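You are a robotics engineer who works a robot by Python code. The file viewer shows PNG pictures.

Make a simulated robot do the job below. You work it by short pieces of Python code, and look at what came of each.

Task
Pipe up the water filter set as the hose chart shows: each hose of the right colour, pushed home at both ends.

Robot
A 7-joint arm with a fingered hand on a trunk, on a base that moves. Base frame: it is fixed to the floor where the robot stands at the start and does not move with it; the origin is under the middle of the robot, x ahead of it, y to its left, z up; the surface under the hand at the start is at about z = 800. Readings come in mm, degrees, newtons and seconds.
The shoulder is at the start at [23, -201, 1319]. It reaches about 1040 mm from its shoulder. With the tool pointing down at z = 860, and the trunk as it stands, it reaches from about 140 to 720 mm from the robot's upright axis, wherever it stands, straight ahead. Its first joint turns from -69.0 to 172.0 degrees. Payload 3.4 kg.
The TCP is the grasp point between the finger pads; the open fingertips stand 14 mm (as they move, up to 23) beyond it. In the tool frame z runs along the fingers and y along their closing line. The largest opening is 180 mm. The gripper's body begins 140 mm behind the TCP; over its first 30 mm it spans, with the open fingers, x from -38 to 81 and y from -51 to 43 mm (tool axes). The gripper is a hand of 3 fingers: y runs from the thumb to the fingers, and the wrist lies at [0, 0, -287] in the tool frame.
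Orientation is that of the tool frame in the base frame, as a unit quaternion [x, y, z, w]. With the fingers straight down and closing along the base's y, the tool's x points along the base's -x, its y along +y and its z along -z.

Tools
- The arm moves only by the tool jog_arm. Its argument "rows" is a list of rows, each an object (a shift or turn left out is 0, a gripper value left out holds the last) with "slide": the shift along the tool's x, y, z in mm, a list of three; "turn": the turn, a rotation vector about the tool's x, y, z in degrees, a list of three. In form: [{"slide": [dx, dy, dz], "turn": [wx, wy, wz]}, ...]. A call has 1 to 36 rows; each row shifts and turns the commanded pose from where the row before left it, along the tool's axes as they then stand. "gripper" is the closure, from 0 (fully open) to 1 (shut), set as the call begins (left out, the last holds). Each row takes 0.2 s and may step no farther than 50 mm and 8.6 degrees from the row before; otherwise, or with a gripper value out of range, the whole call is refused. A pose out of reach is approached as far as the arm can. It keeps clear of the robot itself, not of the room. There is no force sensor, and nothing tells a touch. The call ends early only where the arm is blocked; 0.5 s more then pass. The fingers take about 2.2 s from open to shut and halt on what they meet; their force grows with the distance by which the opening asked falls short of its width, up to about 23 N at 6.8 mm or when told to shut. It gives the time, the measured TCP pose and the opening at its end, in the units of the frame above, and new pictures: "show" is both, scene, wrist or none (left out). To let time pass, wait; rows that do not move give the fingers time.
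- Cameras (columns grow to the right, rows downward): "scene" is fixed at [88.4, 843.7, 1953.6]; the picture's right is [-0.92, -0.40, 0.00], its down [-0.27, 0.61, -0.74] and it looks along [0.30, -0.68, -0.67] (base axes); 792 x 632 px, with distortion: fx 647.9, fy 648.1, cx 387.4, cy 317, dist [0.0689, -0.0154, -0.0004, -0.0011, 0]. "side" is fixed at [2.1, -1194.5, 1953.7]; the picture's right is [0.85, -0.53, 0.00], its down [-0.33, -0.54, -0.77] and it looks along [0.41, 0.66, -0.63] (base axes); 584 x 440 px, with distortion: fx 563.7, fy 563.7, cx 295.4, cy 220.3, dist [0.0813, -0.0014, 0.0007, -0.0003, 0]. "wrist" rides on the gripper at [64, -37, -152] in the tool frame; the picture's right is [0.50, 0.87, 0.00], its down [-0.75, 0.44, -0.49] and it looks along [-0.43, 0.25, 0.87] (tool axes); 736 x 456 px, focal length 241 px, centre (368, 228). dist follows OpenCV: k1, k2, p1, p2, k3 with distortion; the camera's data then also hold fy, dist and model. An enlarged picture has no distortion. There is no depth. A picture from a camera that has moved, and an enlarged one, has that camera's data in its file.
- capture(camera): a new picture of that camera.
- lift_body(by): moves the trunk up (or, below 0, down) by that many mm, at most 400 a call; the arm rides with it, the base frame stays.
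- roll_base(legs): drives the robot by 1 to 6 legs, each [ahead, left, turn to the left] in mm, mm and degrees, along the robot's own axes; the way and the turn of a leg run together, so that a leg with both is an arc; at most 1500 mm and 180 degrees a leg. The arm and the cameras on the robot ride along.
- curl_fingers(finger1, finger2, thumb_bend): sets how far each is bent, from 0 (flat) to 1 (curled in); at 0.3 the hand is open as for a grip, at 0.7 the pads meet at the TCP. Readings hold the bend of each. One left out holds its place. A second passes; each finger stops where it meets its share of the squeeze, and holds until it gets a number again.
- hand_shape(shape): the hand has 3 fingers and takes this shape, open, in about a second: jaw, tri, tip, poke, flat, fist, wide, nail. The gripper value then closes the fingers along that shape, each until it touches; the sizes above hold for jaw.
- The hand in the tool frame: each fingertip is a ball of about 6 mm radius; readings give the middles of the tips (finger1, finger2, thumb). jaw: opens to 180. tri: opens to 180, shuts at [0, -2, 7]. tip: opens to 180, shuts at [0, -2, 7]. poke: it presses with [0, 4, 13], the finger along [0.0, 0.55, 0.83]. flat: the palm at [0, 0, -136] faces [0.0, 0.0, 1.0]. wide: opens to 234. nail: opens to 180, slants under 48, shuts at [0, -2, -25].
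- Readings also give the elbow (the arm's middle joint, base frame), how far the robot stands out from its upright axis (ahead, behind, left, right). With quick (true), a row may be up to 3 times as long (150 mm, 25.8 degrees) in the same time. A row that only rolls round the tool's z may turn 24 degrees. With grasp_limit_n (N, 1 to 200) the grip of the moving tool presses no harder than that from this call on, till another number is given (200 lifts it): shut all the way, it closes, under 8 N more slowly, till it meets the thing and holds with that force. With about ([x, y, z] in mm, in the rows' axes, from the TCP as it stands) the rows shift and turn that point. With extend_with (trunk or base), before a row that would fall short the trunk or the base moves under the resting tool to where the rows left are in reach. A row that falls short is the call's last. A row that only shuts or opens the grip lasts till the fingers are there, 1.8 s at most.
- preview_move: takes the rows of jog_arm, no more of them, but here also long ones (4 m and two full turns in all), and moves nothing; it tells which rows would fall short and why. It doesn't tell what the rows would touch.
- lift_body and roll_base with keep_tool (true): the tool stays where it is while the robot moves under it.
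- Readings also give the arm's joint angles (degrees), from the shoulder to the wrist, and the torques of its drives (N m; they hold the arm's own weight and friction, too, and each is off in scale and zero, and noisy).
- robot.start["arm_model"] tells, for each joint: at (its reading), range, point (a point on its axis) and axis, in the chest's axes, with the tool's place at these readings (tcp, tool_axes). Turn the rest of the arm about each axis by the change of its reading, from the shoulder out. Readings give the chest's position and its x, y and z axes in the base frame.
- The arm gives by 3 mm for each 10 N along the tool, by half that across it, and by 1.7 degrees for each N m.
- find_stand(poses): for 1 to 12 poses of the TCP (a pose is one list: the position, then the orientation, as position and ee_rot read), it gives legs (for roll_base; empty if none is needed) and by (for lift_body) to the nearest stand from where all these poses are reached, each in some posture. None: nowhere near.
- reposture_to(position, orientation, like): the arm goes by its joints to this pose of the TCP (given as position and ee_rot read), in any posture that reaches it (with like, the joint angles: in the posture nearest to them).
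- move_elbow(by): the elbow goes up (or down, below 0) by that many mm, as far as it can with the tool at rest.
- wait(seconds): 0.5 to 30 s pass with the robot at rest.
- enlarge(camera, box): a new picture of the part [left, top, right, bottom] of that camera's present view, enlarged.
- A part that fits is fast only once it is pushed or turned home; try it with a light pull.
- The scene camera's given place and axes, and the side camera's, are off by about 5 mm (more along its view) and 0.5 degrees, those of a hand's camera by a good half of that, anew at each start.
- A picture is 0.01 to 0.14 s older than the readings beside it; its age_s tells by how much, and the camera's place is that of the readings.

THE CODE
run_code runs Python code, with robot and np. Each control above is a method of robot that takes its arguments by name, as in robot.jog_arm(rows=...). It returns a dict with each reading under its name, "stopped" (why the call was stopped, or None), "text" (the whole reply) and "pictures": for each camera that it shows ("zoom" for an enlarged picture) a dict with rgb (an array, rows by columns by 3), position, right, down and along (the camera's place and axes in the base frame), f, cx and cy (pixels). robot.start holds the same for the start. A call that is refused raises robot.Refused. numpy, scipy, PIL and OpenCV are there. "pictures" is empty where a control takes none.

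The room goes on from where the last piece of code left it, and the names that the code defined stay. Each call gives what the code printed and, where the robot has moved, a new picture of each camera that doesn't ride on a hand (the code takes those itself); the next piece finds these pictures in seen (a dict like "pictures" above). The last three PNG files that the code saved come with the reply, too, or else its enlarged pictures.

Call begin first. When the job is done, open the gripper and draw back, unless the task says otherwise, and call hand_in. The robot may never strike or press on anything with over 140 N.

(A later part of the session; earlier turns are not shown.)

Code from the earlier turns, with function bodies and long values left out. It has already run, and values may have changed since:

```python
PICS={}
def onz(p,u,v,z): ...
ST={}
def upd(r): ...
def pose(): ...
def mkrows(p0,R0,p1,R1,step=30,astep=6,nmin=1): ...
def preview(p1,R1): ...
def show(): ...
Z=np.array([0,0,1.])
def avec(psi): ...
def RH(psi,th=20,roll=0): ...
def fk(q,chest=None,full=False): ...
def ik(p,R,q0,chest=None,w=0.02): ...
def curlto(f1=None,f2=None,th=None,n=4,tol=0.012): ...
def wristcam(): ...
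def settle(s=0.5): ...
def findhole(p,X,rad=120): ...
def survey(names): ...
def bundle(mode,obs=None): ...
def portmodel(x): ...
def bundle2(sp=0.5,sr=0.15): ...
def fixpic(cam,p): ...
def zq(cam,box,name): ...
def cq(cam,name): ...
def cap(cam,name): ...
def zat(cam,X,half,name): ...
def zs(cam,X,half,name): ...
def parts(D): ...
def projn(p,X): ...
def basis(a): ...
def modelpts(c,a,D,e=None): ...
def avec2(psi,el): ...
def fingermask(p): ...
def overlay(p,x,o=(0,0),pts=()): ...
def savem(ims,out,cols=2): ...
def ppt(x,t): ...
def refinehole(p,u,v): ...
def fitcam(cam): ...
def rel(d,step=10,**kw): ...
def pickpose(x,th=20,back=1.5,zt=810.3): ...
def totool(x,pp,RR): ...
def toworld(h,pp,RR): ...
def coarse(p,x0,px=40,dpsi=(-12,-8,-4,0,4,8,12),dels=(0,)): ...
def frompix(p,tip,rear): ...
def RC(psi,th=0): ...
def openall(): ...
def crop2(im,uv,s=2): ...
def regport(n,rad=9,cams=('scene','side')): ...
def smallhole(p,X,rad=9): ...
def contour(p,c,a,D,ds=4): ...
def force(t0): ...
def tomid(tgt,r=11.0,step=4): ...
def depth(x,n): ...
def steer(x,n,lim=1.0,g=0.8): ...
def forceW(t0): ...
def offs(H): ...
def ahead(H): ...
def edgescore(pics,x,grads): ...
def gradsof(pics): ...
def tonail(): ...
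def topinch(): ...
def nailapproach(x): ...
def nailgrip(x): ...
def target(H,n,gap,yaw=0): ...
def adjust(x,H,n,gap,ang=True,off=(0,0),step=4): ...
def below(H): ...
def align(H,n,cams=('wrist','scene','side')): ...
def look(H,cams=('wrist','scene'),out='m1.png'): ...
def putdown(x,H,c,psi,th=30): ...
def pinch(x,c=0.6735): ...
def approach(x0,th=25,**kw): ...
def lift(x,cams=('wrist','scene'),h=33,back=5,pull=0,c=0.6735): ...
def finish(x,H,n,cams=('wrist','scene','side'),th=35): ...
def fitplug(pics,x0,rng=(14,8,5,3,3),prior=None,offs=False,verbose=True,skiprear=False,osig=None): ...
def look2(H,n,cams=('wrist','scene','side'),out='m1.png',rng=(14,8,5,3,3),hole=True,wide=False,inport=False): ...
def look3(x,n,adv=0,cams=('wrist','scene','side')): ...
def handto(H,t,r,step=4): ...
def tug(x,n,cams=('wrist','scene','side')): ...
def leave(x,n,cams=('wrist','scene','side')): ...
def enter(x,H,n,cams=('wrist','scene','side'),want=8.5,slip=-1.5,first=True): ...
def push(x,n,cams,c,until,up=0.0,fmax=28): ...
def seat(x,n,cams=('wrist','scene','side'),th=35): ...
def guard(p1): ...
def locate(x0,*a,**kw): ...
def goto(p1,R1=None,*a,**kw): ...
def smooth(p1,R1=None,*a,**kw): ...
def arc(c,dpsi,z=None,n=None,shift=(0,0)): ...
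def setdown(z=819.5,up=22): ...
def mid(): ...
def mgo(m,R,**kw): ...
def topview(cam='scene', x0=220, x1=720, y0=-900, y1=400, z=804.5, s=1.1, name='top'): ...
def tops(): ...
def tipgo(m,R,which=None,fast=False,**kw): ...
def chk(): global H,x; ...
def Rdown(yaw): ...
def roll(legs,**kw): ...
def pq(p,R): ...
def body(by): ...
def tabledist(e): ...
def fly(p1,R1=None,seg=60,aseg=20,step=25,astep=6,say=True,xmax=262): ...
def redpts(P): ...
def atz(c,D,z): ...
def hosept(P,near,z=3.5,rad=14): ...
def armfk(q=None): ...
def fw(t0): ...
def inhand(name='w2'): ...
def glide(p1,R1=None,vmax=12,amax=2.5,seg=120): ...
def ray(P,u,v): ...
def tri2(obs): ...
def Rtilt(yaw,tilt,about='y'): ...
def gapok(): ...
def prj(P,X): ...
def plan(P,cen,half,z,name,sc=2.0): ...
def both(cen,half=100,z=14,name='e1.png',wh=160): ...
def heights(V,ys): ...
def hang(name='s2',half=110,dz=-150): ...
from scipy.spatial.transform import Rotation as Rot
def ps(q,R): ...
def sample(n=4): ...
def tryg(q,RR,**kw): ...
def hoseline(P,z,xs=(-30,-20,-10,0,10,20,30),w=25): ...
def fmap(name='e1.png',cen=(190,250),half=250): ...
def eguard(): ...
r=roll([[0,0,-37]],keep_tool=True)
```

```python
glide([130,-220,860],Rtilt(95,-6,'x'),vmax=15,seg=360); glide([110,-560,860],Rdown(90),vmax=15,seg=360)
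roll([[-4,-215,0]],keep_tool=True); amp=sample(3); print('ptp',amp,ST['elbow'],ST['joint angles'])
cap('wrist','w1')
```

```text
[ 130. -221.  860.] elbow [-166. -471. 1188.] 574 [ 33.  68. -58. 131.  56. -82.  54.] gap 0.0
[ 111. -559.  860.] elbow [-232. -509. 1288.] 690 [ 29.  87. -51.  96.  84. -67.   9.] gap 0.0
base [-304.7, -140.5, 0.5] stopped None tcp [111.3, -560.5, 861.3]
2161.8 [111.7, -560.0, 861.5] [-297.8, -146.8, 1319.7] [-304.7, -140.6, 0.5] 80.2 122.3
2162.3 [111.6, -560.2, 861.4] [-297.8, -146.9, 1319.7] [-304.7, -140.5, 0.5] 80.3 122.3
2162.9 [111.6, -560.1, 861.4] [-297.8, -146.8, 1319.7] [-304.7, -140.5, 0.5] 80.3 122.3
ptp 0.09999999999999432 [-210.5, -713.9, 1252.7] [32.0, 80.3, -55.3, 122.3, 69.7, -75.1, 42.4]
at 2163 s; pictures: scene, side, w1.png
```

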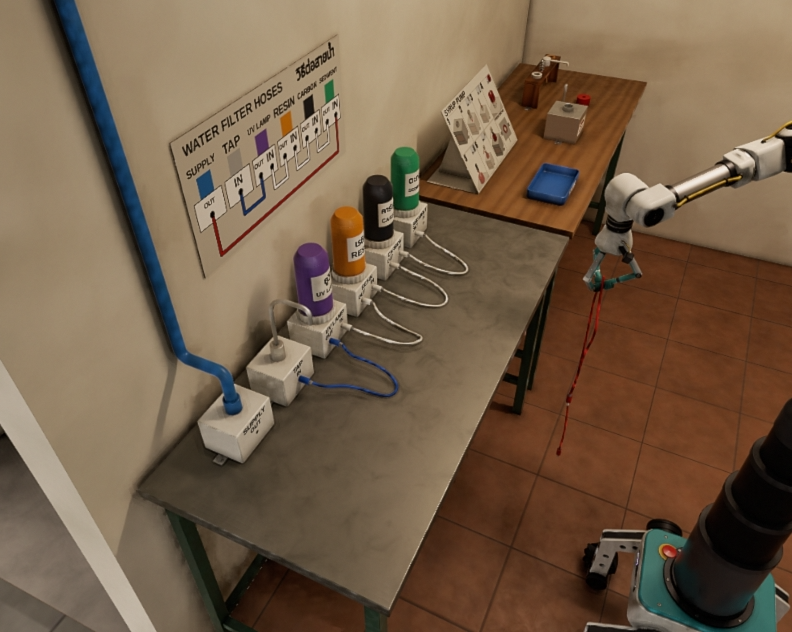

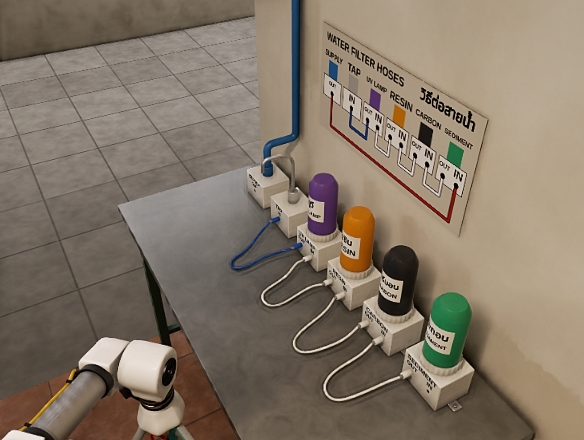

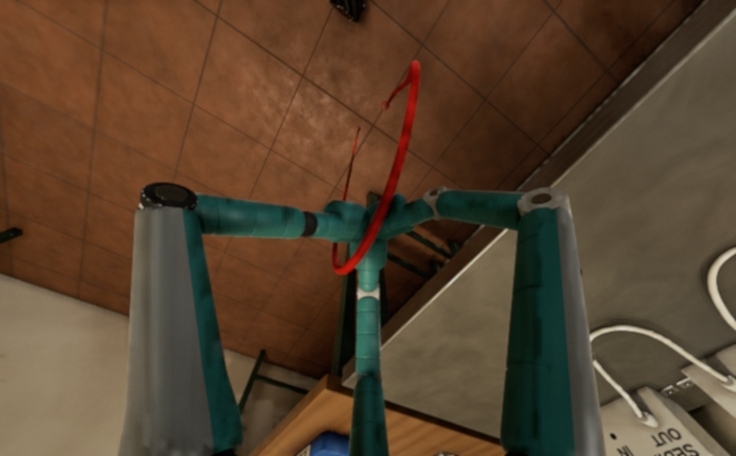

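```python
r=robot.move_elbow(by=-250); upd(r); print(ST['elbow'],ST['joint angles'])
glide([120,-720,860],Rdown(90),vmax=12,seg=360)
r=roll([[290,-3,0]],keep_tool=True); amp=sample(3); print('ptp',amp,ST['elbow'],ST['joint angles'],ST['stands out'])
cap('wrist','w1'); zs('scene',pose()[0]-Z*400,130,'s2')
```

```text
[-232.1, -577.3, 1017.0] [2.0, 37.6, 2.6, 119.4, 42.6, -115.5, 18.0]
[ 121. -720.  861.] elbow [-251. -676. 1137.] 603 [ -2.  61.   3. 102.  61. -95.   9.] gap 0.0
base [-10.8, -135.4, 1.0] stopped None tcp [120.3, -719.4, 860.2]
2176.7 [120.0, -719.2, 860.2] [-10.0, -145.0, 1322.2] [-10.9, -135.3, 1.0] 32.6 130.2
2177.2 [120.0, -719.1, 860.2] [-10.2, -145.0, 1322.2] [-10.9, -135.3, 1.0] 32.6 130.2
2177.7 [119.9, -719.2, 860.2] [-10.2, -144.9, 1322.2] [-10.9, -135.3, 1.0] 32.6 130.2
ptp 0.09999999999999432 [-216.6, -572.4, 1115.8] [-51.8, 32.6, 51.2, 130.2, 55.8, -98.7, -8.4] [289.0, 287.0, 261.0, 658.0]
at 2178 s; pictures: scene, side, w1.png, s2.png
```

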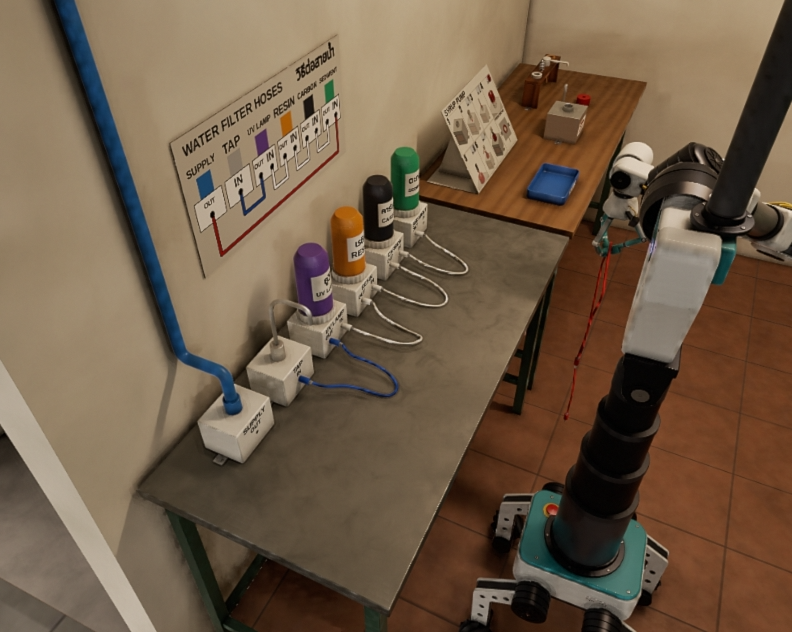

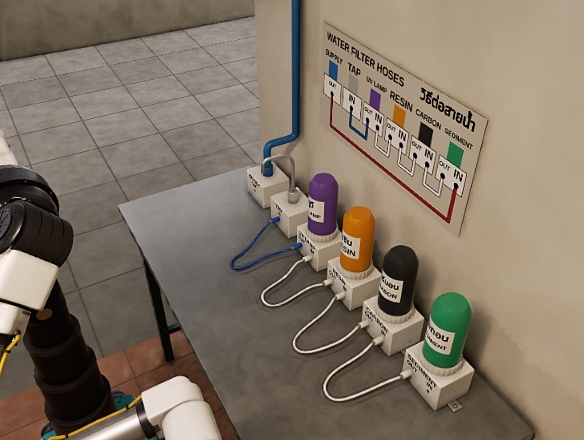

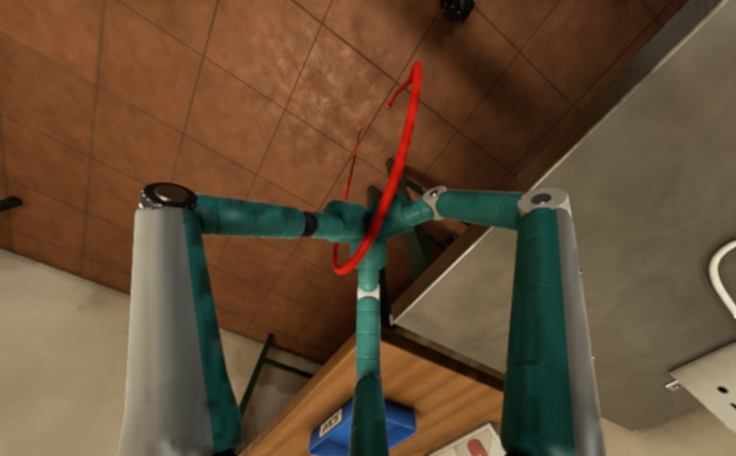

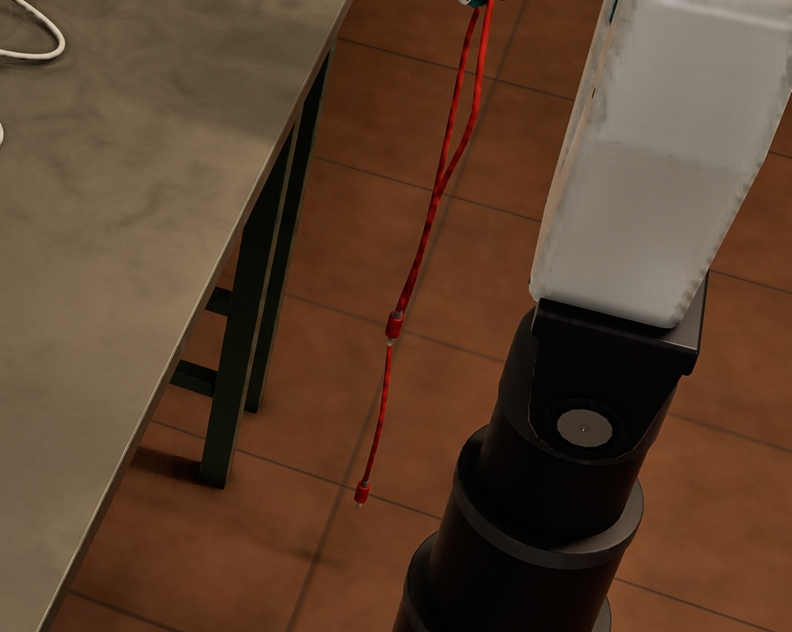

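```python
p,R=pose()
T1=tri2([(PICS['w1'],360,124),(PICS['s2'],359,506)]); T2=tri2([(PICS['w1'],387,108),(PICS['s2'],391,346)]); print('long',T1-p,'short',T2-p)
def pvpath(W):
    p,R=pose(); rows=[]
    for q,RR in W:
        q=np.array(q,float); rows+=mkrows(p,R,q,RR,130,20); p,R=q,RR
    return len(rows),robot.preview_move(rows=rows)['text'][:300]
for t3,t4,zz in ((-10,-30,1610),(-20,-35,1610),(0,-40,1610)):
    W=[([130,-740,1150],Rtilt(90,0,'x')),([135,-730,1400],Rtilt(90,t3/2,'x')),([140,-700,zz],Rtilt(90,t3,'x')),([520,-700,zz],Rtilt(90,t4,'x')),([530,-400,1450],Rtilt(90,-25,'x')),([530,50,1150],Rtilt(90,-20,'x')),([480,-80,850],Rtilt(90,0,'x'))]
    print(t3,t4,pvpath(W))
```

```text
long [ -12.05  -32.77 -744.53] short [   4.31   58.84 -387.18]
-10 -30 (21, 'would fall short: row 3, 4, 5, 6, 7, 8, 9, 10, 11, 12, 13, 16, 17, 18, 19, 20, 21 (row 3: joint 1, 6 at its end (1 is at the shoulder); short by 51.0 mm and 0.0 degrees; another posture of the arm reaches the last pose; with extend_with the robot looks for a place from which the rows are in reach)\nf')
-20 -35 (21, 'would fall short: row 3, 4, 5, 6, 7, 8, 9, 10, 11, 12, 13, 16, 17, 18, 19, 20, 21 (row 3: joint 1, 6 at its end (1 is at the shoulder); short by 51.0 mm and 0.0 degrees; another posture of the arm reaches the last pose; with extend_with the robot looks for a place from which the rows are in reach)\nf')
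0 -40 (21, 'would fall short: row 3, 4, 5, 6, 7, 8, 9, 10, 11, 12, 13, 16, 17, 18, 19, 20, 21 (row 3: joint 1, 6 at its end (1 is at the shoulder); short by 51.0 mm and 0.0 degrees; another posture of the arm reaches the last pose; with extend_with the robot looks for a place from which the rows are in reach)\nf')
at 2178 s; pictures: scene, side
```

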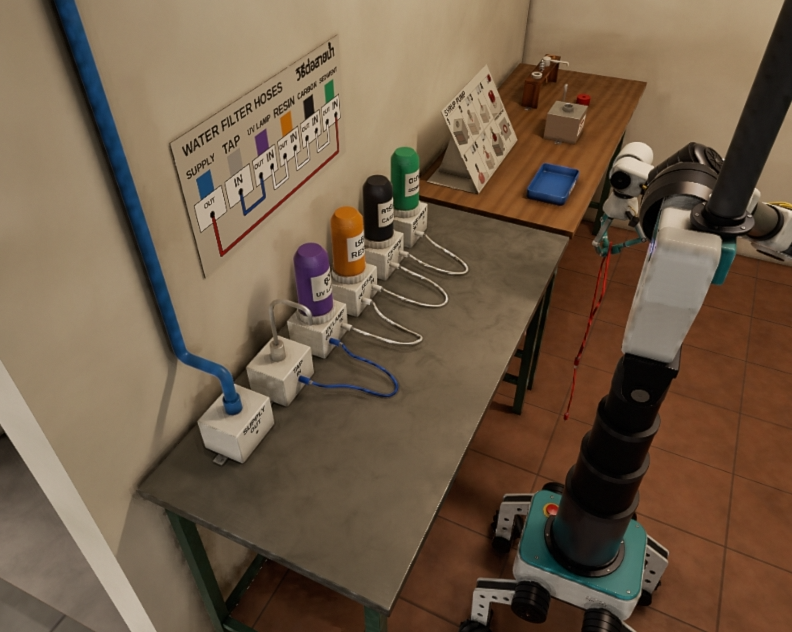

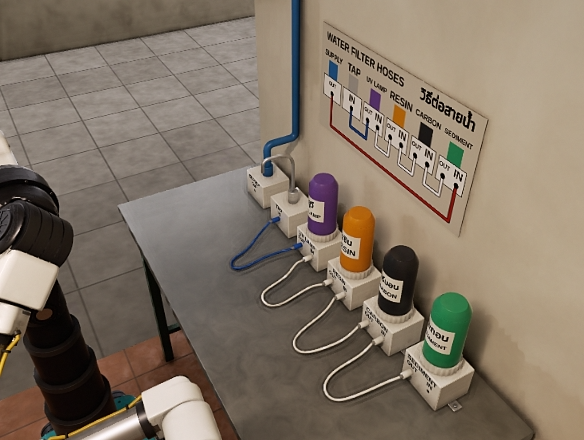

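```python
AM=robot.start['arm_model']
from scipy.optimize import least_squares
LO,HI=np.array(AM['range']).T
_P=np.array(AM['point']); _A=np.array(AM['axis']); _A=_A/np.linalg.norm(_A,axis=1)[:,None]
def _rot(a,t):
    K=np.array([[0,-a[2],a[1]],[a[2],0,-a[0]],[-a[1],a[0],0]]); return np.eye(3)+np.sin(t)*K+(1-np.cos(t))*K@K
def fk2(q):
    Rr=np.array(ST['chest axes']).T; t=np.array(ST['chest position'],float); pts=[];axs=[]
    for i in range(7):
        p=Rr@_P[i]+t; a=Rr@_A[i]; pts.append(p); axs.append(a); Ri=_rot(a,np.radians(q[i]-AM['at'][i])); Rr=Ri@Rr; t=Ri@(t-p)+p
    return np.array(pts),np.array(axs),Rr@np.array(AM['tcp'])+t,Rr@np.array(AM['tool_axes']).T
def ikstep(q,P_,R_,n=30,null=None):
    q=np.array(q,float)
    for it in range(n):
        pts,axs,t,Rr=fk2(q); e=np.r_[(P_-t)/300,Rot.from_matrix(R_@Rr.T).as_rotvec()]
        J=np.vstack([np.cross(axs,(t-pts)/300).T,axs.T])
        if np.linalg.norm(e)<1e-3: return q,J
        d=J.T@np.linalg.solve(J@J.T+1e-3*np.eye(6),e); q+=np.degrees(d*min(1,0.4/np.abs(d).max()))
    return None,None
def manifold(P_,R_,q0=None):
    q,J=ikstep(ST['joint angles'] if q0 is None else q0,np.array(P_,float),R_,100); out=[]; v0=None
    if q is None: return []
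    for i in range(90):
        v=np.linalg.svd(J)[2][-1]; v=v if v0 is None or v@v0>0 else -v; v0=v
        out.append(q); q,J=ikstep(q+v*10,np.array(P_,float),R_)
        if q is None: break
        if i>10 and np.abs((q-out[0]+180)%360-180).max()<6: break
    return [(o+180)%360-180 for o in out]
def showman(P_,R_,q0=None):
    M=manifold(P_,R_,q0); s=''.join('.' if ((q>LO+2)&(q<HI-2)).all() else str(1+int(np.argmax(np.maximum(LO-q,q-HI)))) for q in M); print(s)
    return M
p,R=pose()
for ty in (0,20,35,-20):
    RR=Rtilt(90,ty,'y'); print('tilt y',ty,np.round(RR[:,2],2)); M=showman(p,RR)
    if ty==0:
        for q in M[::5]: print(np.round(q),np.round(fk2(q)[0][3]))
```

```text
tilt y 0 [ 0.  0. -1.]
...6666666666666666.......................555555......................6666666656666666....
[-51.  33.  51. 129.  56. -98.  -8.] [-217. -576. 1113.]
[ -23.   18.   54.  126.   35. -121.  -30.] [-114. -488.  986.]
[   0.    9.   62.  121.    6. -129.  -58.] [  25. -432.  947.]
[  22.    6.   75.  116.  -24. -124.  -88.] [ 160. -406.  973.]
[  47.    7.   92.  111.  -50. -107. -112.] [ 286. -413. 1064.]
[  75.   15.  109.  109.  -71.  -81. -127.] [ 359. -463. 1216.]
[ 103.   29.  122.  109.  -89.  -50. -133.] [ 332. -546. 1377.]
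[ 129.   43.  129.  110. -114.  -22. -124.] [ 232. -619. 1472.]
[ 142.   48.  131.  114. -148.   -9.  -95.] [ 176. -644. 1495.]
[147.  50. 131. 121. 177.  -2. -61.] [ 159. -649. 1502.]
[145.  49. 129. 127. 142.   5. -26.] [ 164. -645. 1503.]
[131.  42. 128. 130. 113.  22.   5.] [ 231. -614. 1482.]
[101.  26. 125. 130. 110.  54.  21.] [ 344. -527. 1367.]
[ 71.  11. 116. 130. 118.  86.  35.] [ 357. -440. 1187.]
[ 41.   4. 103. 128. 135. 113.  53.] [ 253. -399. 1029.]
[ 15.   6.  91. 124. 162. 128.  79.] [ 104. -410.  954.]
[  -7.   12.   80.  118. -168.  128.  108.] [ -32. -454.  955.]
[ -30.   23.   68.  113. -140.  115.  135.] [-149. -520. 1018.]
tilt y 20 [ 0.    0.34 -0.94]
...111111111111111111555555.................666666666666666666666.
tilt y 35 [ 0.    0.57 -0.82]
....11111111111111115555555.............666666666666666666666666
tilt y -20 [-0.   -0.34 -0.94]
..1111111111111111111...........77.............................
at 2178 s; pictures: none, as the robot has not moved
```

```python
zz=1585
for y0,t1,t3,t4 in ((20,-25,-40,-42),(40,-30,-45,-45),(10,-35,-48,-48),(20,-15,-30,-35)):
    W=[([130,-780,880],Rtilt(y0,t1,'x')),([130,-800,1150],Rtilt(y0,t1-5,'x')),([135,-780,1400],Rtilt(y0,t3,'x')),([140,-760,zz],Rtilt(y0,t3,'x')),([520,-700,zz],Rtilt(60,t4,'x')),([530,-400,1450],Rtilt(85,-35,'x')),([530,50,1150],Rtilt(95,-25,'x')),([480,-80,850],Rtilt(90,-10,'x'))]
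    print(y0,t1,t3,t4,pvpath(W))
for y0,t in ((20,-25),(20,-35)):
    showman([130,-780,880],Rtilt(y0,t,'x'))
showman([140,-760,zz],Rtilt(20,-40,'x')); showman([520,-700,zz],Rtilt(60,-42,'x'));
```

```text
20 -25 -40 -42 (25, 'would fall short: row 6, 7, 8, 9, 10, 11, 12, 13, 14, 15, 16, 17, 18, 20, 21, 22, 23, 24, 25 (row 6: joint 4, 6 at its end (1 is at the shoulder); short by 20.0 mm and 0.0 degrees; another posture of the arm reaches the last pose; with extend_with the robot looks for a place from which the rows are ')
40 -30 -45 -45 (24, 'would fall short: row 5, 6, 7, 8, 9, 10, 11, 12, 13, 14, 15, 16, 17, 19, 20, 21, 22, 23, 24 (row 5: joint 4, 6 at its end (1 is at the shoulder); short by 12.0 mm and 0.0 degrees; another posture of the arm reaches the last pose; with extend_with the robot looks for a place from which the rows are i')
10 -35 -48 -48 (26, 'would fall short: row 7, 8, 9, 10, 17, 18, 19, 20, 21, 22, 23, 24, 25, 26 (row 7: joint 4, 6 at its end (1 is at the shoulder); short by 35.0 mm and 0.0 degrees; another posture of the arm reaches the last pose; with extend_with the robot looks for a place from which the rows are in reach)\nfingertip')
20 -15 -30 -35 (25, 'would fall short: row 8, 9, 10, 11, 12, 13, 14, 15, 16, 17, 18, 20, 21, 22, 23, 24, 25 (row 8: joint 1, 6 at its end (1 is at the shoulder); short by 91.0 mm and 3.0 degrees; another posture of the arm reaches the last pose; with extend_with the robot looks for a place from which the rows are in rea')
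.....111111111111111111177..................................
......111111111111111111777................................
6666666666666666666666666666666.222222222222222222222222222222223333366
...........22222222222222222222222222222222333333666666666666.
at 2178 s; pictures: scene, side
```

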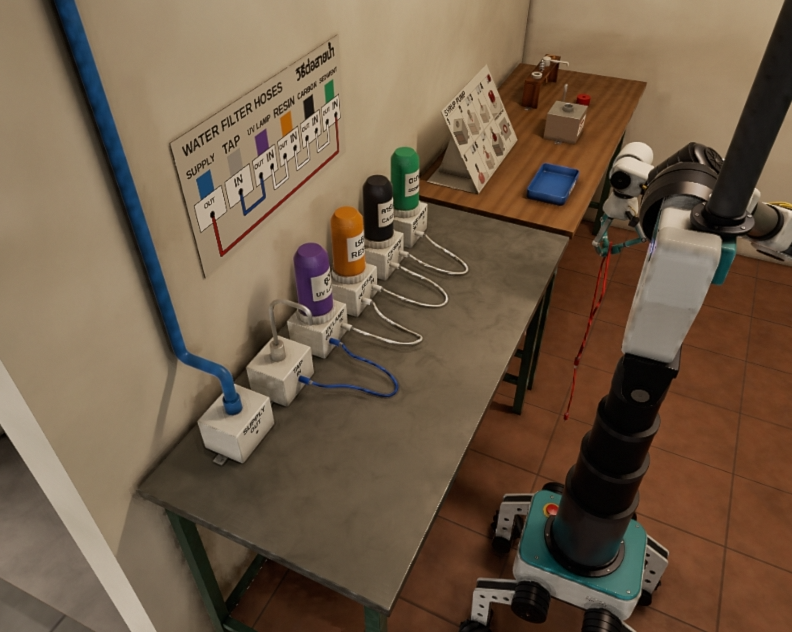

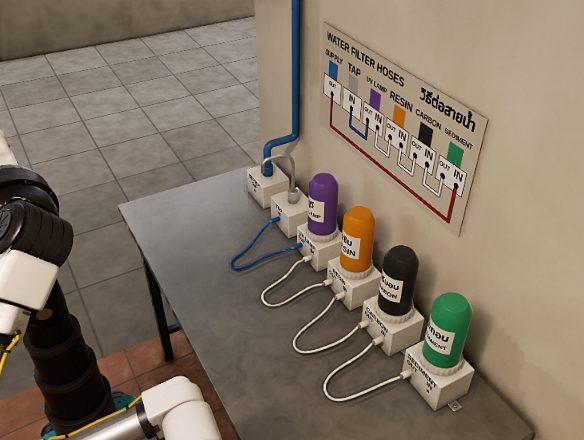

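```python
rng=np.random.default_rng(0)
def sols(P_,R_,n=6):
    out=[]
    for i in range(n):
        q0=LO+(HI-LO)*rng.random(7); q0[3]=abs(q0[3]); q0[5]=-abs(q0[5])
        for q in manifold(P_,R_,q0)[::2]:
            if ((q>LO+1)&(q<HI-1)).all() and q[5]<0 and all(np.abs(q-o).max()>25 for o in out): out.append(q)
    return sorted(out,key=lambda q:q[0])
for P_,R_ in (([130,-780,880],Rtilt(50,-15,'x')),([140,-780,1200],Rtilt(50,-15,'x')),([140,-760,1585],Rtilt(50,-25,'x')),([520,-700,1585],Rtilt(60,-35,'x'))):
    print(P_)
    for q in sols(P_,R_): print('   ',np.round(q),np.round(fk2(q)[0][3]))
```

```text
[130, -780, 880]
    [-58.  30.  56. 129.  52. -81.  27.] [-251. -560. 1138.]
    [ -21.   15.   63.  126.   32. -110.    0.] [-110. -471.  978.]
    [ 63.  17. 103. 112. -50. -95. -88.] [ 328. -480. 1154.]
    [  99.   32.  115.  110.  -71.  -63. -108.] [ 320. -568. 1357.]
    [ 141.   49.  114.  109.  -89.  -27. -118.] [ 168. -650. 1492.]
[140, -780, 1200]
    [ 67. 145. -59. 131. 107. -78.  33.] [-256. -591. 1453.]
    [  95.  134.  -64.  131.   98. -102.   38.] [-235. -641. 1316.]
[140, -760, 1585]
    [ 150.    7.   55.   66. -120. -111.  -58.] [ 187. -412. 1657.]
    [ 167.   -2.   85.   70. -147.  -96.  -44.] [  95. -357. 1698.]
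[520, -700, 1585]
    [ -32.  126.   82.   72.   83. -112.   38.] [ 150. -635. 1530.]
    [ -15.  130.   52.   72.   99. -100.   38.] [ 103. -619. 1574.]
    [ -5. 141.  24.  71. 118. -86.  33.] [  67. -571. 1627.]
    [ 124.    4.   45.   48.  -72. -111.  -24.] [ 313. -387. 1555.]
    [ 134.   -2.   71.   48.  -98. -100.  -25.] [ 282. -358. 1594.]
    [ 144.   -4.   97.   49. -123.  -88.  -21.] [ 238. -347. 1633.]
    [ 145.   54.  -94.   72.   81. -114.   38.] [ 158. -635. 1525.]
    [ 156.   -2.  123.   53. -149.  -79.  -13.] [ 185. -356. 1665.]
    [ 163.   51. -124.   72.   96. -102.   38.] [ 110. -623. 1567.]
at 2178 s; pictures: none, as the robot has not moved
```

```python
r=roll([[-245,4,0]],keep_tool=True); print(ST['elbow'],ST['joint angles'])
glide([140,-500,860],Rdown(90),vmax=12,seg=360)
r=roll([[0,-110,0]],keep_tool=True); amp=sample(2); print('ptp',amp,ST['elbow'],ST['joint angles'],ST['stands out'])
for t1,t2,t3,t4 in ((-10,-15,-30,-45),(-15,-25,-35,-48),(-5,-10,-25,-42)):
    W=[([160,-420,1000],Rtilt(90,t1,'x')),([160,-400,1250],Rtilt(90,t2,'x')),([165,-400,zz],Rtilt(90,t3,'x')),([480,-700,zz],Rtilt(75,t4,'x')),([480,-400,1450],Rtilt(90,-40,'x')),([480,50,1150],Rtilt(115,-45,'x')),([450,-80,850],Rtilt(105,-35,'x'))]
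    print(t1,t2,t3,t4,pvpath(W))
```

```text
base [-259.3, -135.1, 0.9] stopped None tcp [121.3, -720.2, 861.1]
[-246.3, -678.7, 1135.8] [-14.9, 60.1, 13.9, 107.5, 60.9, -95.5, 9.0]
[ 140. -499.  860.] elbow [-192. -652. 1101.] 534 [   2.   56.  -16.  128.   55. -100.   40.] gap 0.0
base [-252.1, -246.7, 1.1] stopped None tcp [139.6, -501.4, 860.3]
2192.5 [139.2, -500.6, 860.8] [-251.6, -253.5, 1322.2] [-252.1, -246.5, 1.1] 45.4 132.4
2193.1 [139.1, -500.8, 860.7] [-251.6, -253.5, 1322.2] [-252.1, -246.5, 1.1] 45.4 132.4
ptp 0.0 [-144.9, -712.3, 1049.6] [11.5, 45.4, -29.6, 132.4, 47.8, -109.5, 51.9] [441.0, 271.0, 268.0, 551.0]
-10 -15 -30 -45 (22, 'would fall short: row 2, 3, 4, 5, 6, 7, 8, 9 (row 2: joint 4, 6 at its end (1 is at the shoulder); short by 20.0 mm and 1.0 degrees; another posture of the arm reaches the last pose; with extend_with the robot looks for a place from which the rows are in reach)\nfingertips at the last pose, as now be')
-15 -25 -35 -48 (22, 'would fall short: row 2, 3, 4, 5, 6, 7, 8, 9, 10, 11 (row 2: joint 4, 6 at its end (1 is at the shoulder); short by 51.0 mm and 5.0 degrees; another posture of the arm reaches the last pose; with extend_with the robot looks for a place from which the rows are in reach)\nfingertips at the last pose, a')
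-5 -10 -25 -42 (22, 'every row is in reach\nfingertips at the last pose, as now bent (base frame): [[438.0, -80.0, 872.0], [440.0, -87.0, 872.0], [433.0, -85.0, 869.0]]')
at 2193 s; pictures: scene, side
```

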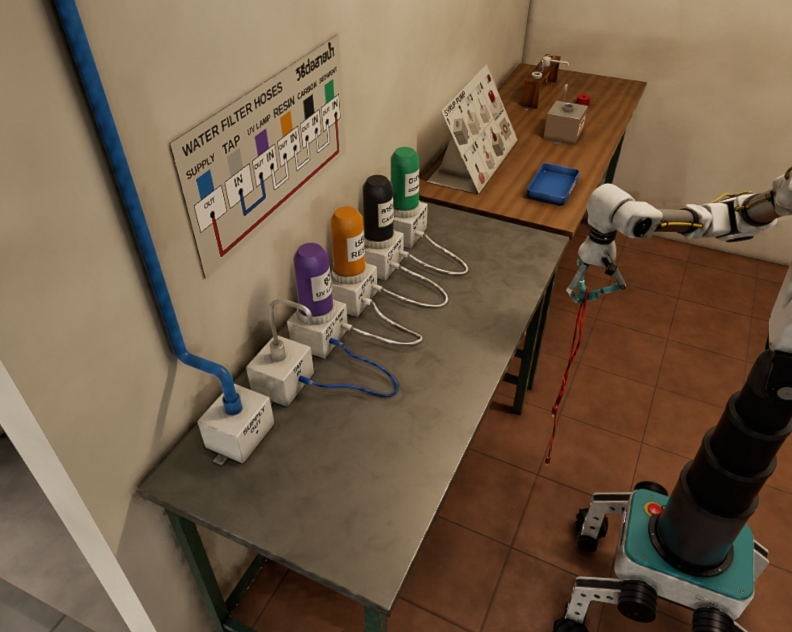

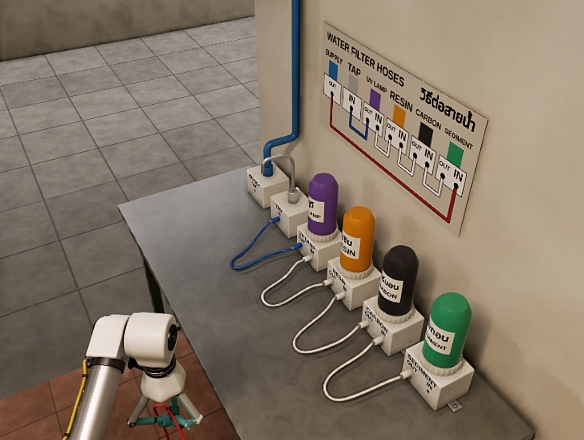

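```python
def steady():
    ys=[]
    for i in range(2): settle(0.5); ys.append(np.array(ST['chest position']))
    d=np.linalg.norm(ys[1]-ys[0]); 
    if d>4: raise RuntimeError('rocking %.1f'%d)
for q,t in (([170,-420,1000],-4),([172,-400,1130],-7),([172,-400,1260],-10),([172,-400,1420],-17),([172,-400,1590],-25)):
    glide(q,Rtilt(90,t,'x'),vmax=12,seg=400); steady()
cap('wrist','w1'); p,R=pose(); zs('scene',p-Z*500,130,'s2'); zs('side',p-Z*600,130,'s3')
```

```text
[ 171. -420. 1000.] elbow [  -6. -737. 1203.] 474 [  58.   54.  -62.  139.   74. -104.   79.] gap 0.0
[ 172. -401. 1129.] elbow [  30. -732. 1328.] 569 [  88.   53.  -71.  140.   95. -102.   88.] gap 0.0
[ 171. -399. 1262.] elbow [  15. -728. 1434.] 673 [ 111.   52.  -73.  134.  112. -103.   86.] gap 0.0
[ 173. -400. 1420.] elbow [ -33. -705. 1542.] 792 [ 137.   47.  -82.  118.  123. -106.   78.] gap 0.0
[ 173. -400. 1589.] elbow [ -72. -651. 1621.] 881 [ 152.   37.  -85.   95.  124. -114.   67.] gap 0.0
at 2220 s; pictures: scene, side, w1.png, s2.png, s3.png
```

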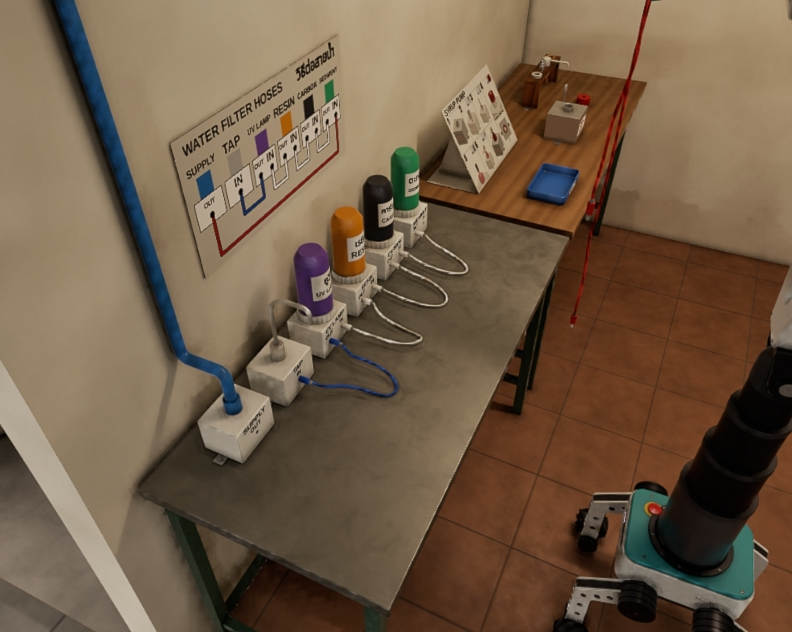

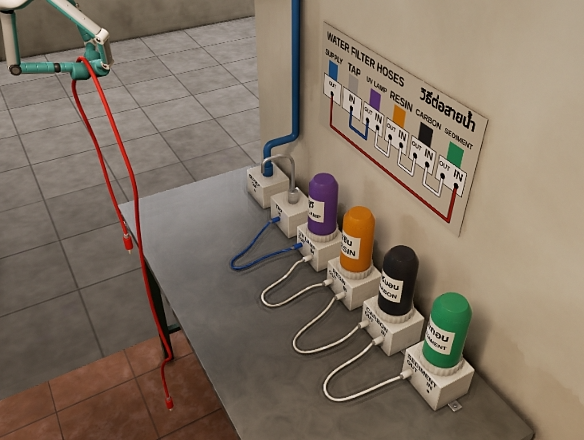

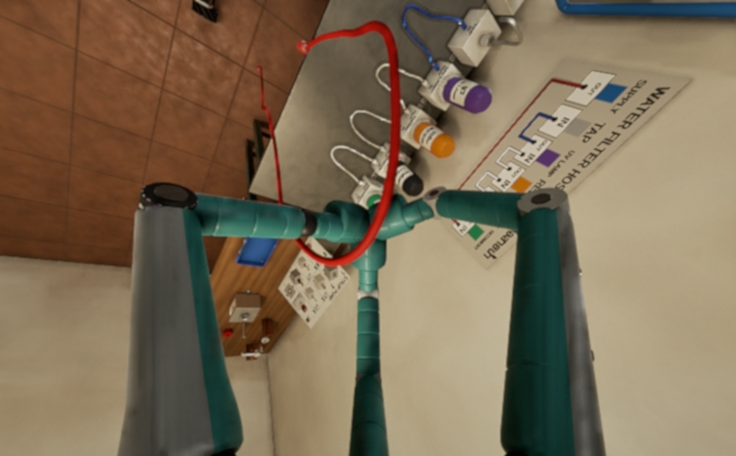

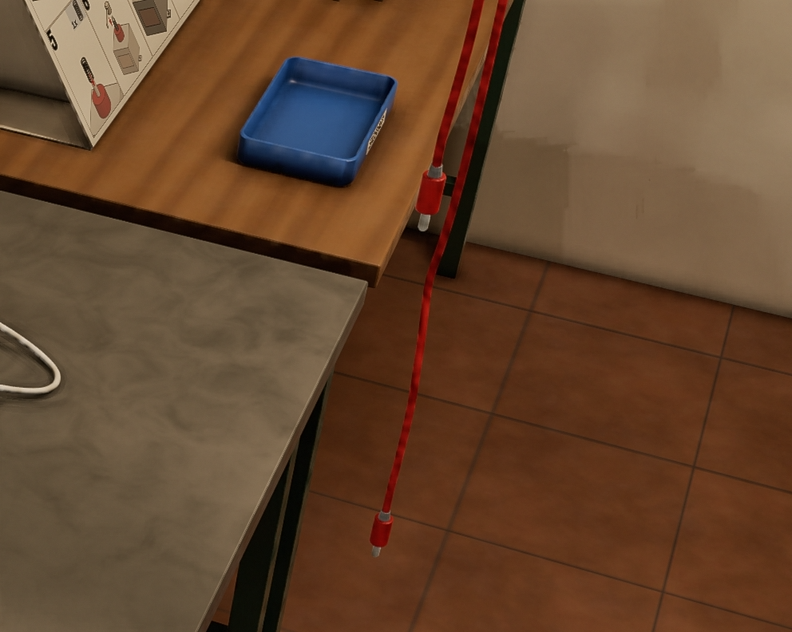

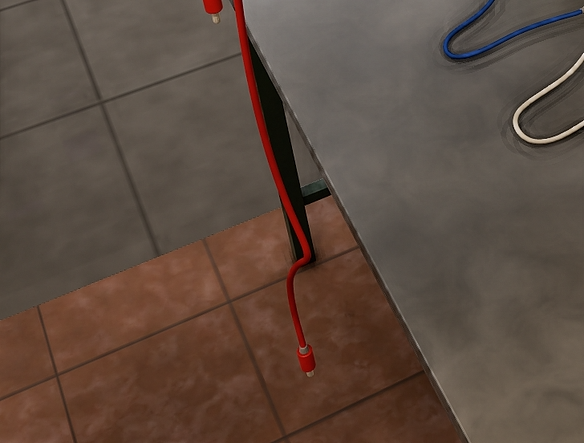

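```python
p,R=pose()
T1=tri2([(PICS['s3'],310,375),(PICS['s2'],376,555)]); T2=tri2([(PICS['s3'],216,22),(PICS['s2'],423,229)]); print('long',T1,T1-p,'short',T2-p)
assert T1[2]>815
glide([400,-450,1590],Rtilt(88,-35,'x'),vmax=10,seg=400); steady()
for q,t in (([520,-720,1580],-48),([510,-720,1580],-45),([490,-710,1580],-45)):
    if tryg(q,Rtilt(72,t,'x'),vmax=10,seg=200): break
steady(); cap('wrist','w1'); p,R=pose(); zs('scene',p-Z*600,110,'s2'); zs('side',p-Z*680,130,'s3')
```

```text
long [ 150.38 -439.91  825.15] [ -22.22  -39.81 -764.05] short [  -5.17   64.24 -383.71]
[ 400. -450. 1591.] elbow [  -0. -609. 1595.] 833 [ 139.   30.  -92.   72.   99. -100.   45.] gap 0.0
[ 518. -719. 1579.] elbow [  21. -651. 1546.] 779 [132.  37. -98.  52.  80. -83.  30.] gap 0.0
at 2242 s; pictures: scene, side, w1.png, s2.png, s3.png
```

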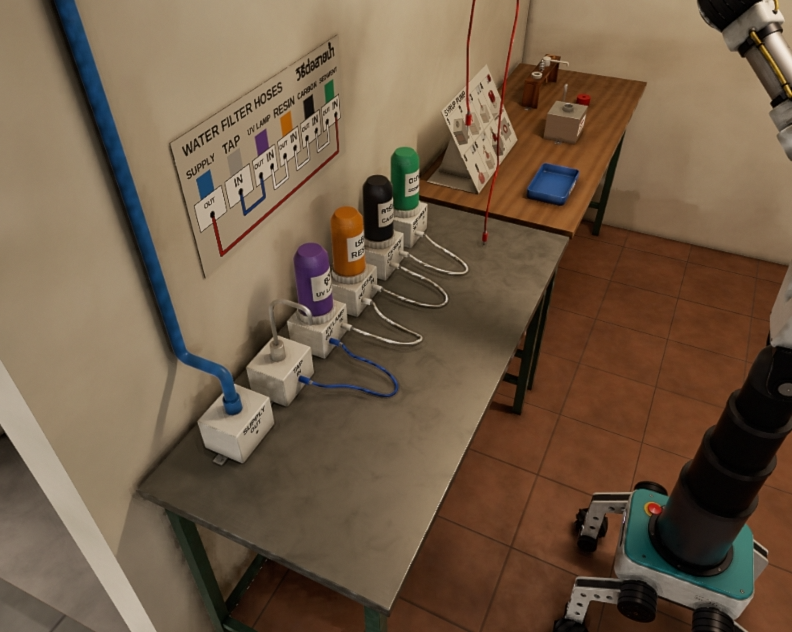

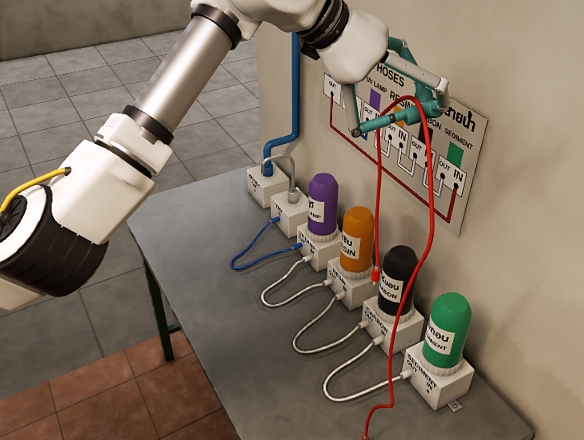

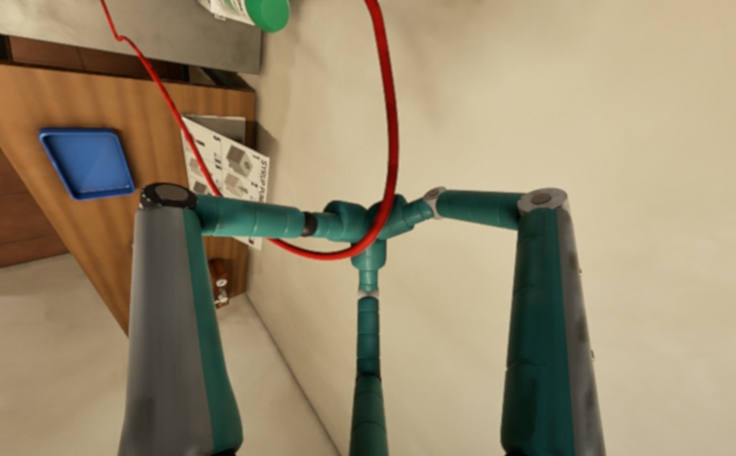

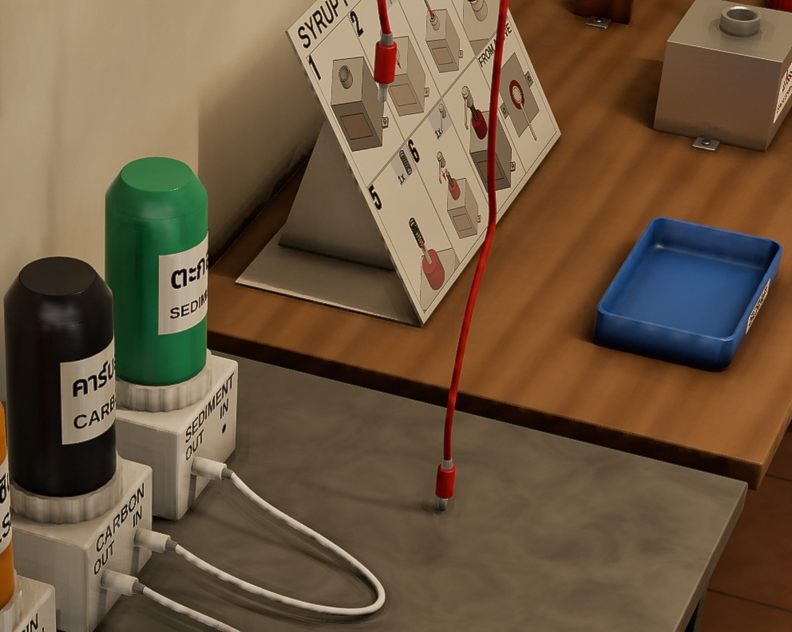

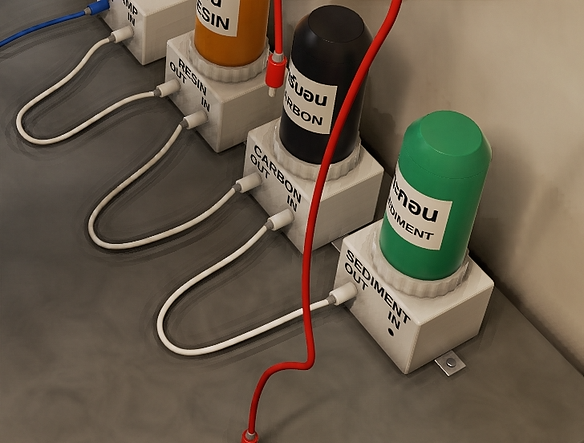

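```python
p,R=pose(); print(onz(PICS['s2'],443,512,805),p)
for q,t in (([575,-745,1582],-52),([560,-740,1582],-50),([540,-740,1582],-50)):
    if tryg(q,Rtilt(72,t,'x'),vmax=6,seg=200): break
steady(); p,R=pose()
glide(p+[0,0,-18],R,vmax=4); glide(p+[-50,5,-45],Rtilt(75,-47,'x'),vmax=5); glide(p+[-85,30,-85],Rtilt(80,-44,'x'),vmax=6); steady()
zs('scene',np.array([500,-650,900.]),110,'s2'); zs('side',np.array([500,-650,900.]),130,'s3')
```

```text
[ 463.21 -717.52  805.  ] [ 518.4 -719.1 1579. ]
no [575, -745, 1582] would fall short: row 1 (row 1: the arm is stretched; short by 12.0 mm and 1.0 degrees; the last pose is in reach with the trunk moved by 50.0 mm; with extend_with the robot looks for a place from whi
NOT MOVED would fall short: row 11 (row 11: the arm is stretched; short by 4.0 mm and 0.0 degrees; the last pose is in reach with the trunk moved by 50.0 mm; with extend_with the robot looks for a place from which the rows are in reach)
fingertips at the last pose, as now bent (base frame): [[544.0, -731.0, 1601.0], [542.0, -739.0, 1601.0], [538.0, -733.0, 1596.0]]
[ 518. -719. 1579.] elbow [  21. -651. 1546.] 779 [132.  37. -98.  52.  80. -83.  30.] gap 0.0
[ 519. -720. 1562.] elbow [  15. -661. 1538.] 773 [ 132.   39. -100.   57.   80.  -81.   33.] gap 0.0
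[ 468. -713. 1533.] elbow [ -30. -720. 1515.] 765 [ 134.   50. -100.   76.   81.  -84.   39.] gap 0.0
[ 433. -690. 1493.] elbow [ -51. -750. 1491.] 751 [134.  57. -98.  88.  84. -86.  40.] gap 0.0
at 2255 s; pictures: scene, side, s2.png, s3.png
```

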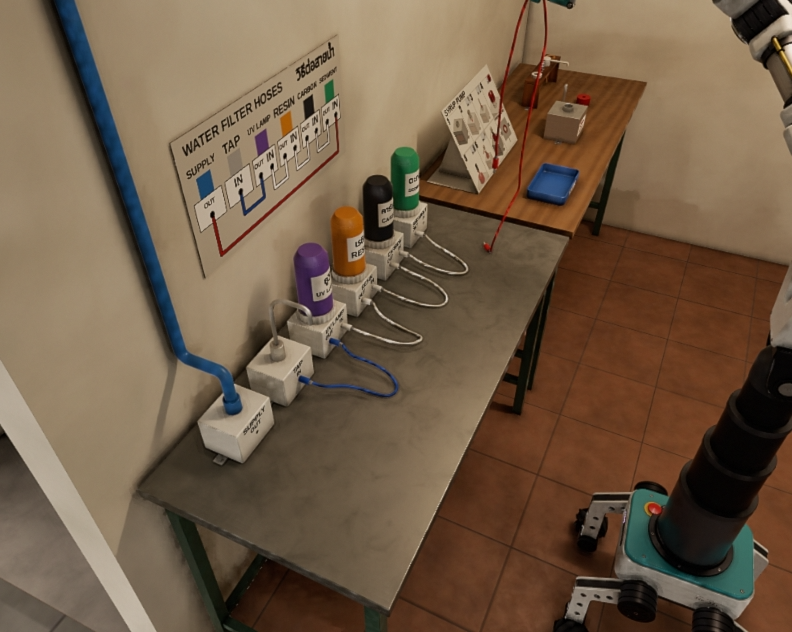

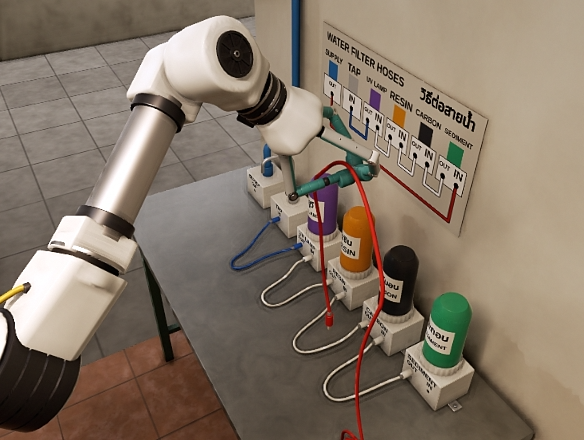

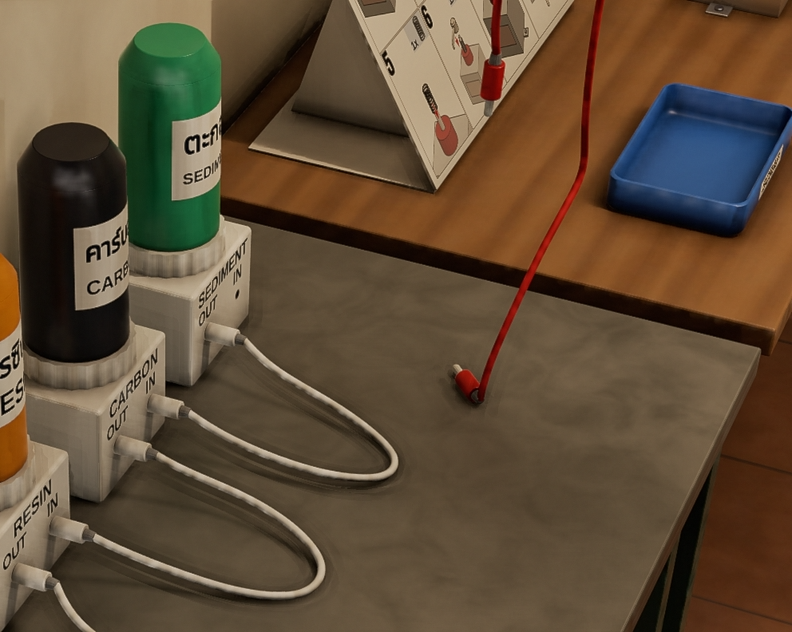

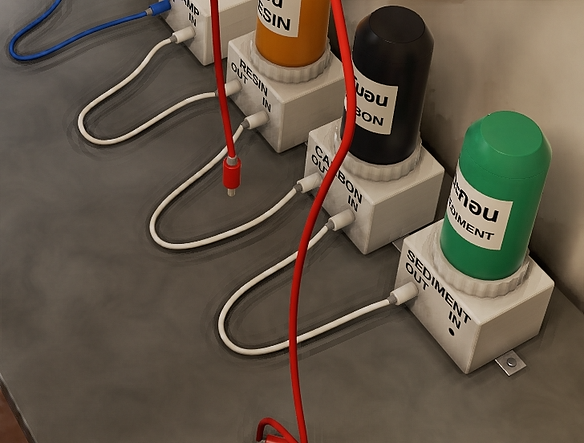

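```python
glide([470,-520,1440],Rtilt(88,-40,'x'),vmax=12,seg=400); glide([480,-320,1350],Rtilt(95,-38,'x'),vmax=12,seg=400); steady()
zs('scene',np.array([480,-450,900.]),130,'s2'); zs('side',np.array([480,-500,900.]),170,'s3')
```

```text
[ 470. -521. 1441.] elbow [   7. -699. 1509.] 748 [129.  45. -99.  92.  87. -81.  49.] gap 0.0
[ 480. -319. 1350.] elbow [  74. -612. 1504.] 725 [ 121.   30. -100.   96.   83.  -75.   64.] gap 0.0
at 2269 s; pictures: scene, side, s2.png, s3.png
```

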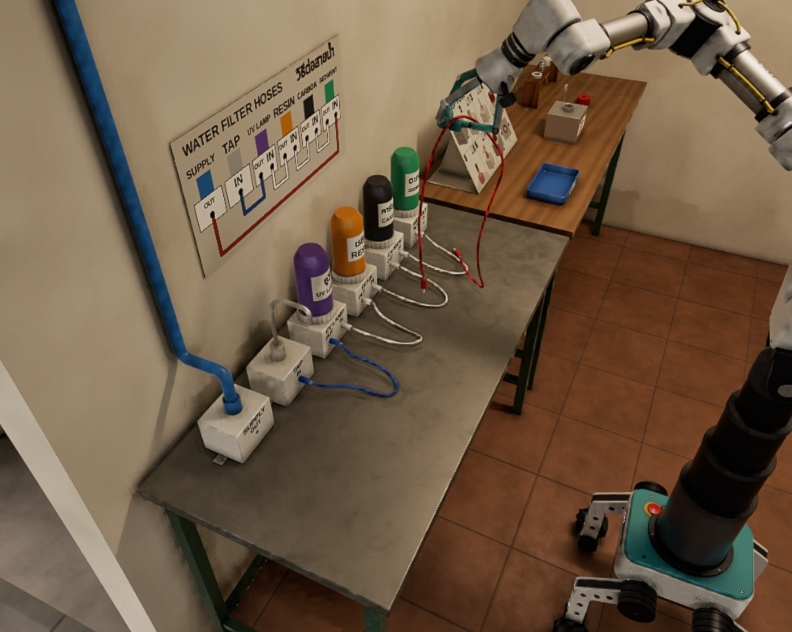

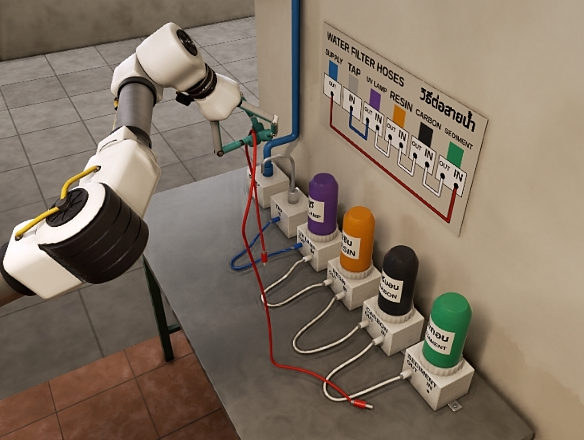

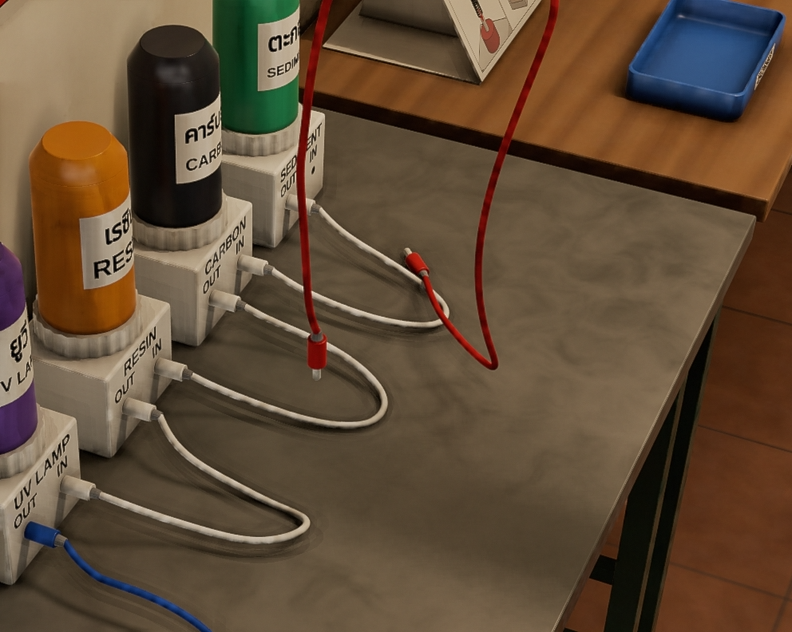

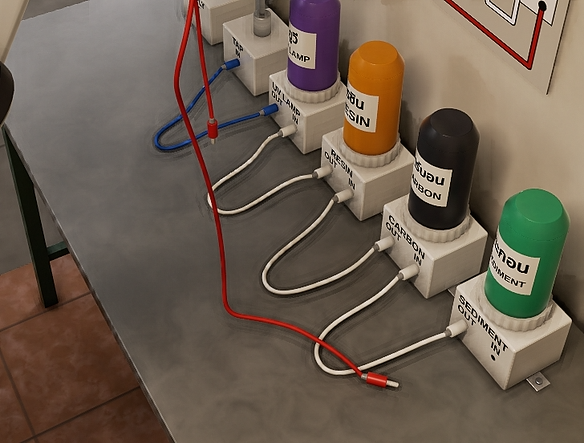

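```python
glide([420,-130,1280],Rtilt(103,-36,'x'),vmax=12,seg=400); steady()
tryg([480,50,1225],Rtilt(115,-42,'x'),vmax=10,seg=400); steady()
zs('scene',np.array([480,0,950.]),160,'s2'); zs('side',np.array([480,-450,850.]),170,'s3')
```

```text
[ 422. -131. 1280.] elbow [ 114. -506. 1495.] 708 [117.  14. -99.  98.  80. -73.  75.] gap 0.0
[ 480.   48. 1225.] elbow [ 130. -358. 1433.] 645 [ 107.   -8. -102.   69.   74.  -59.   63.] gap 0.0
at 2286 s; pictures: scene, side, s2.png, s3.png
```

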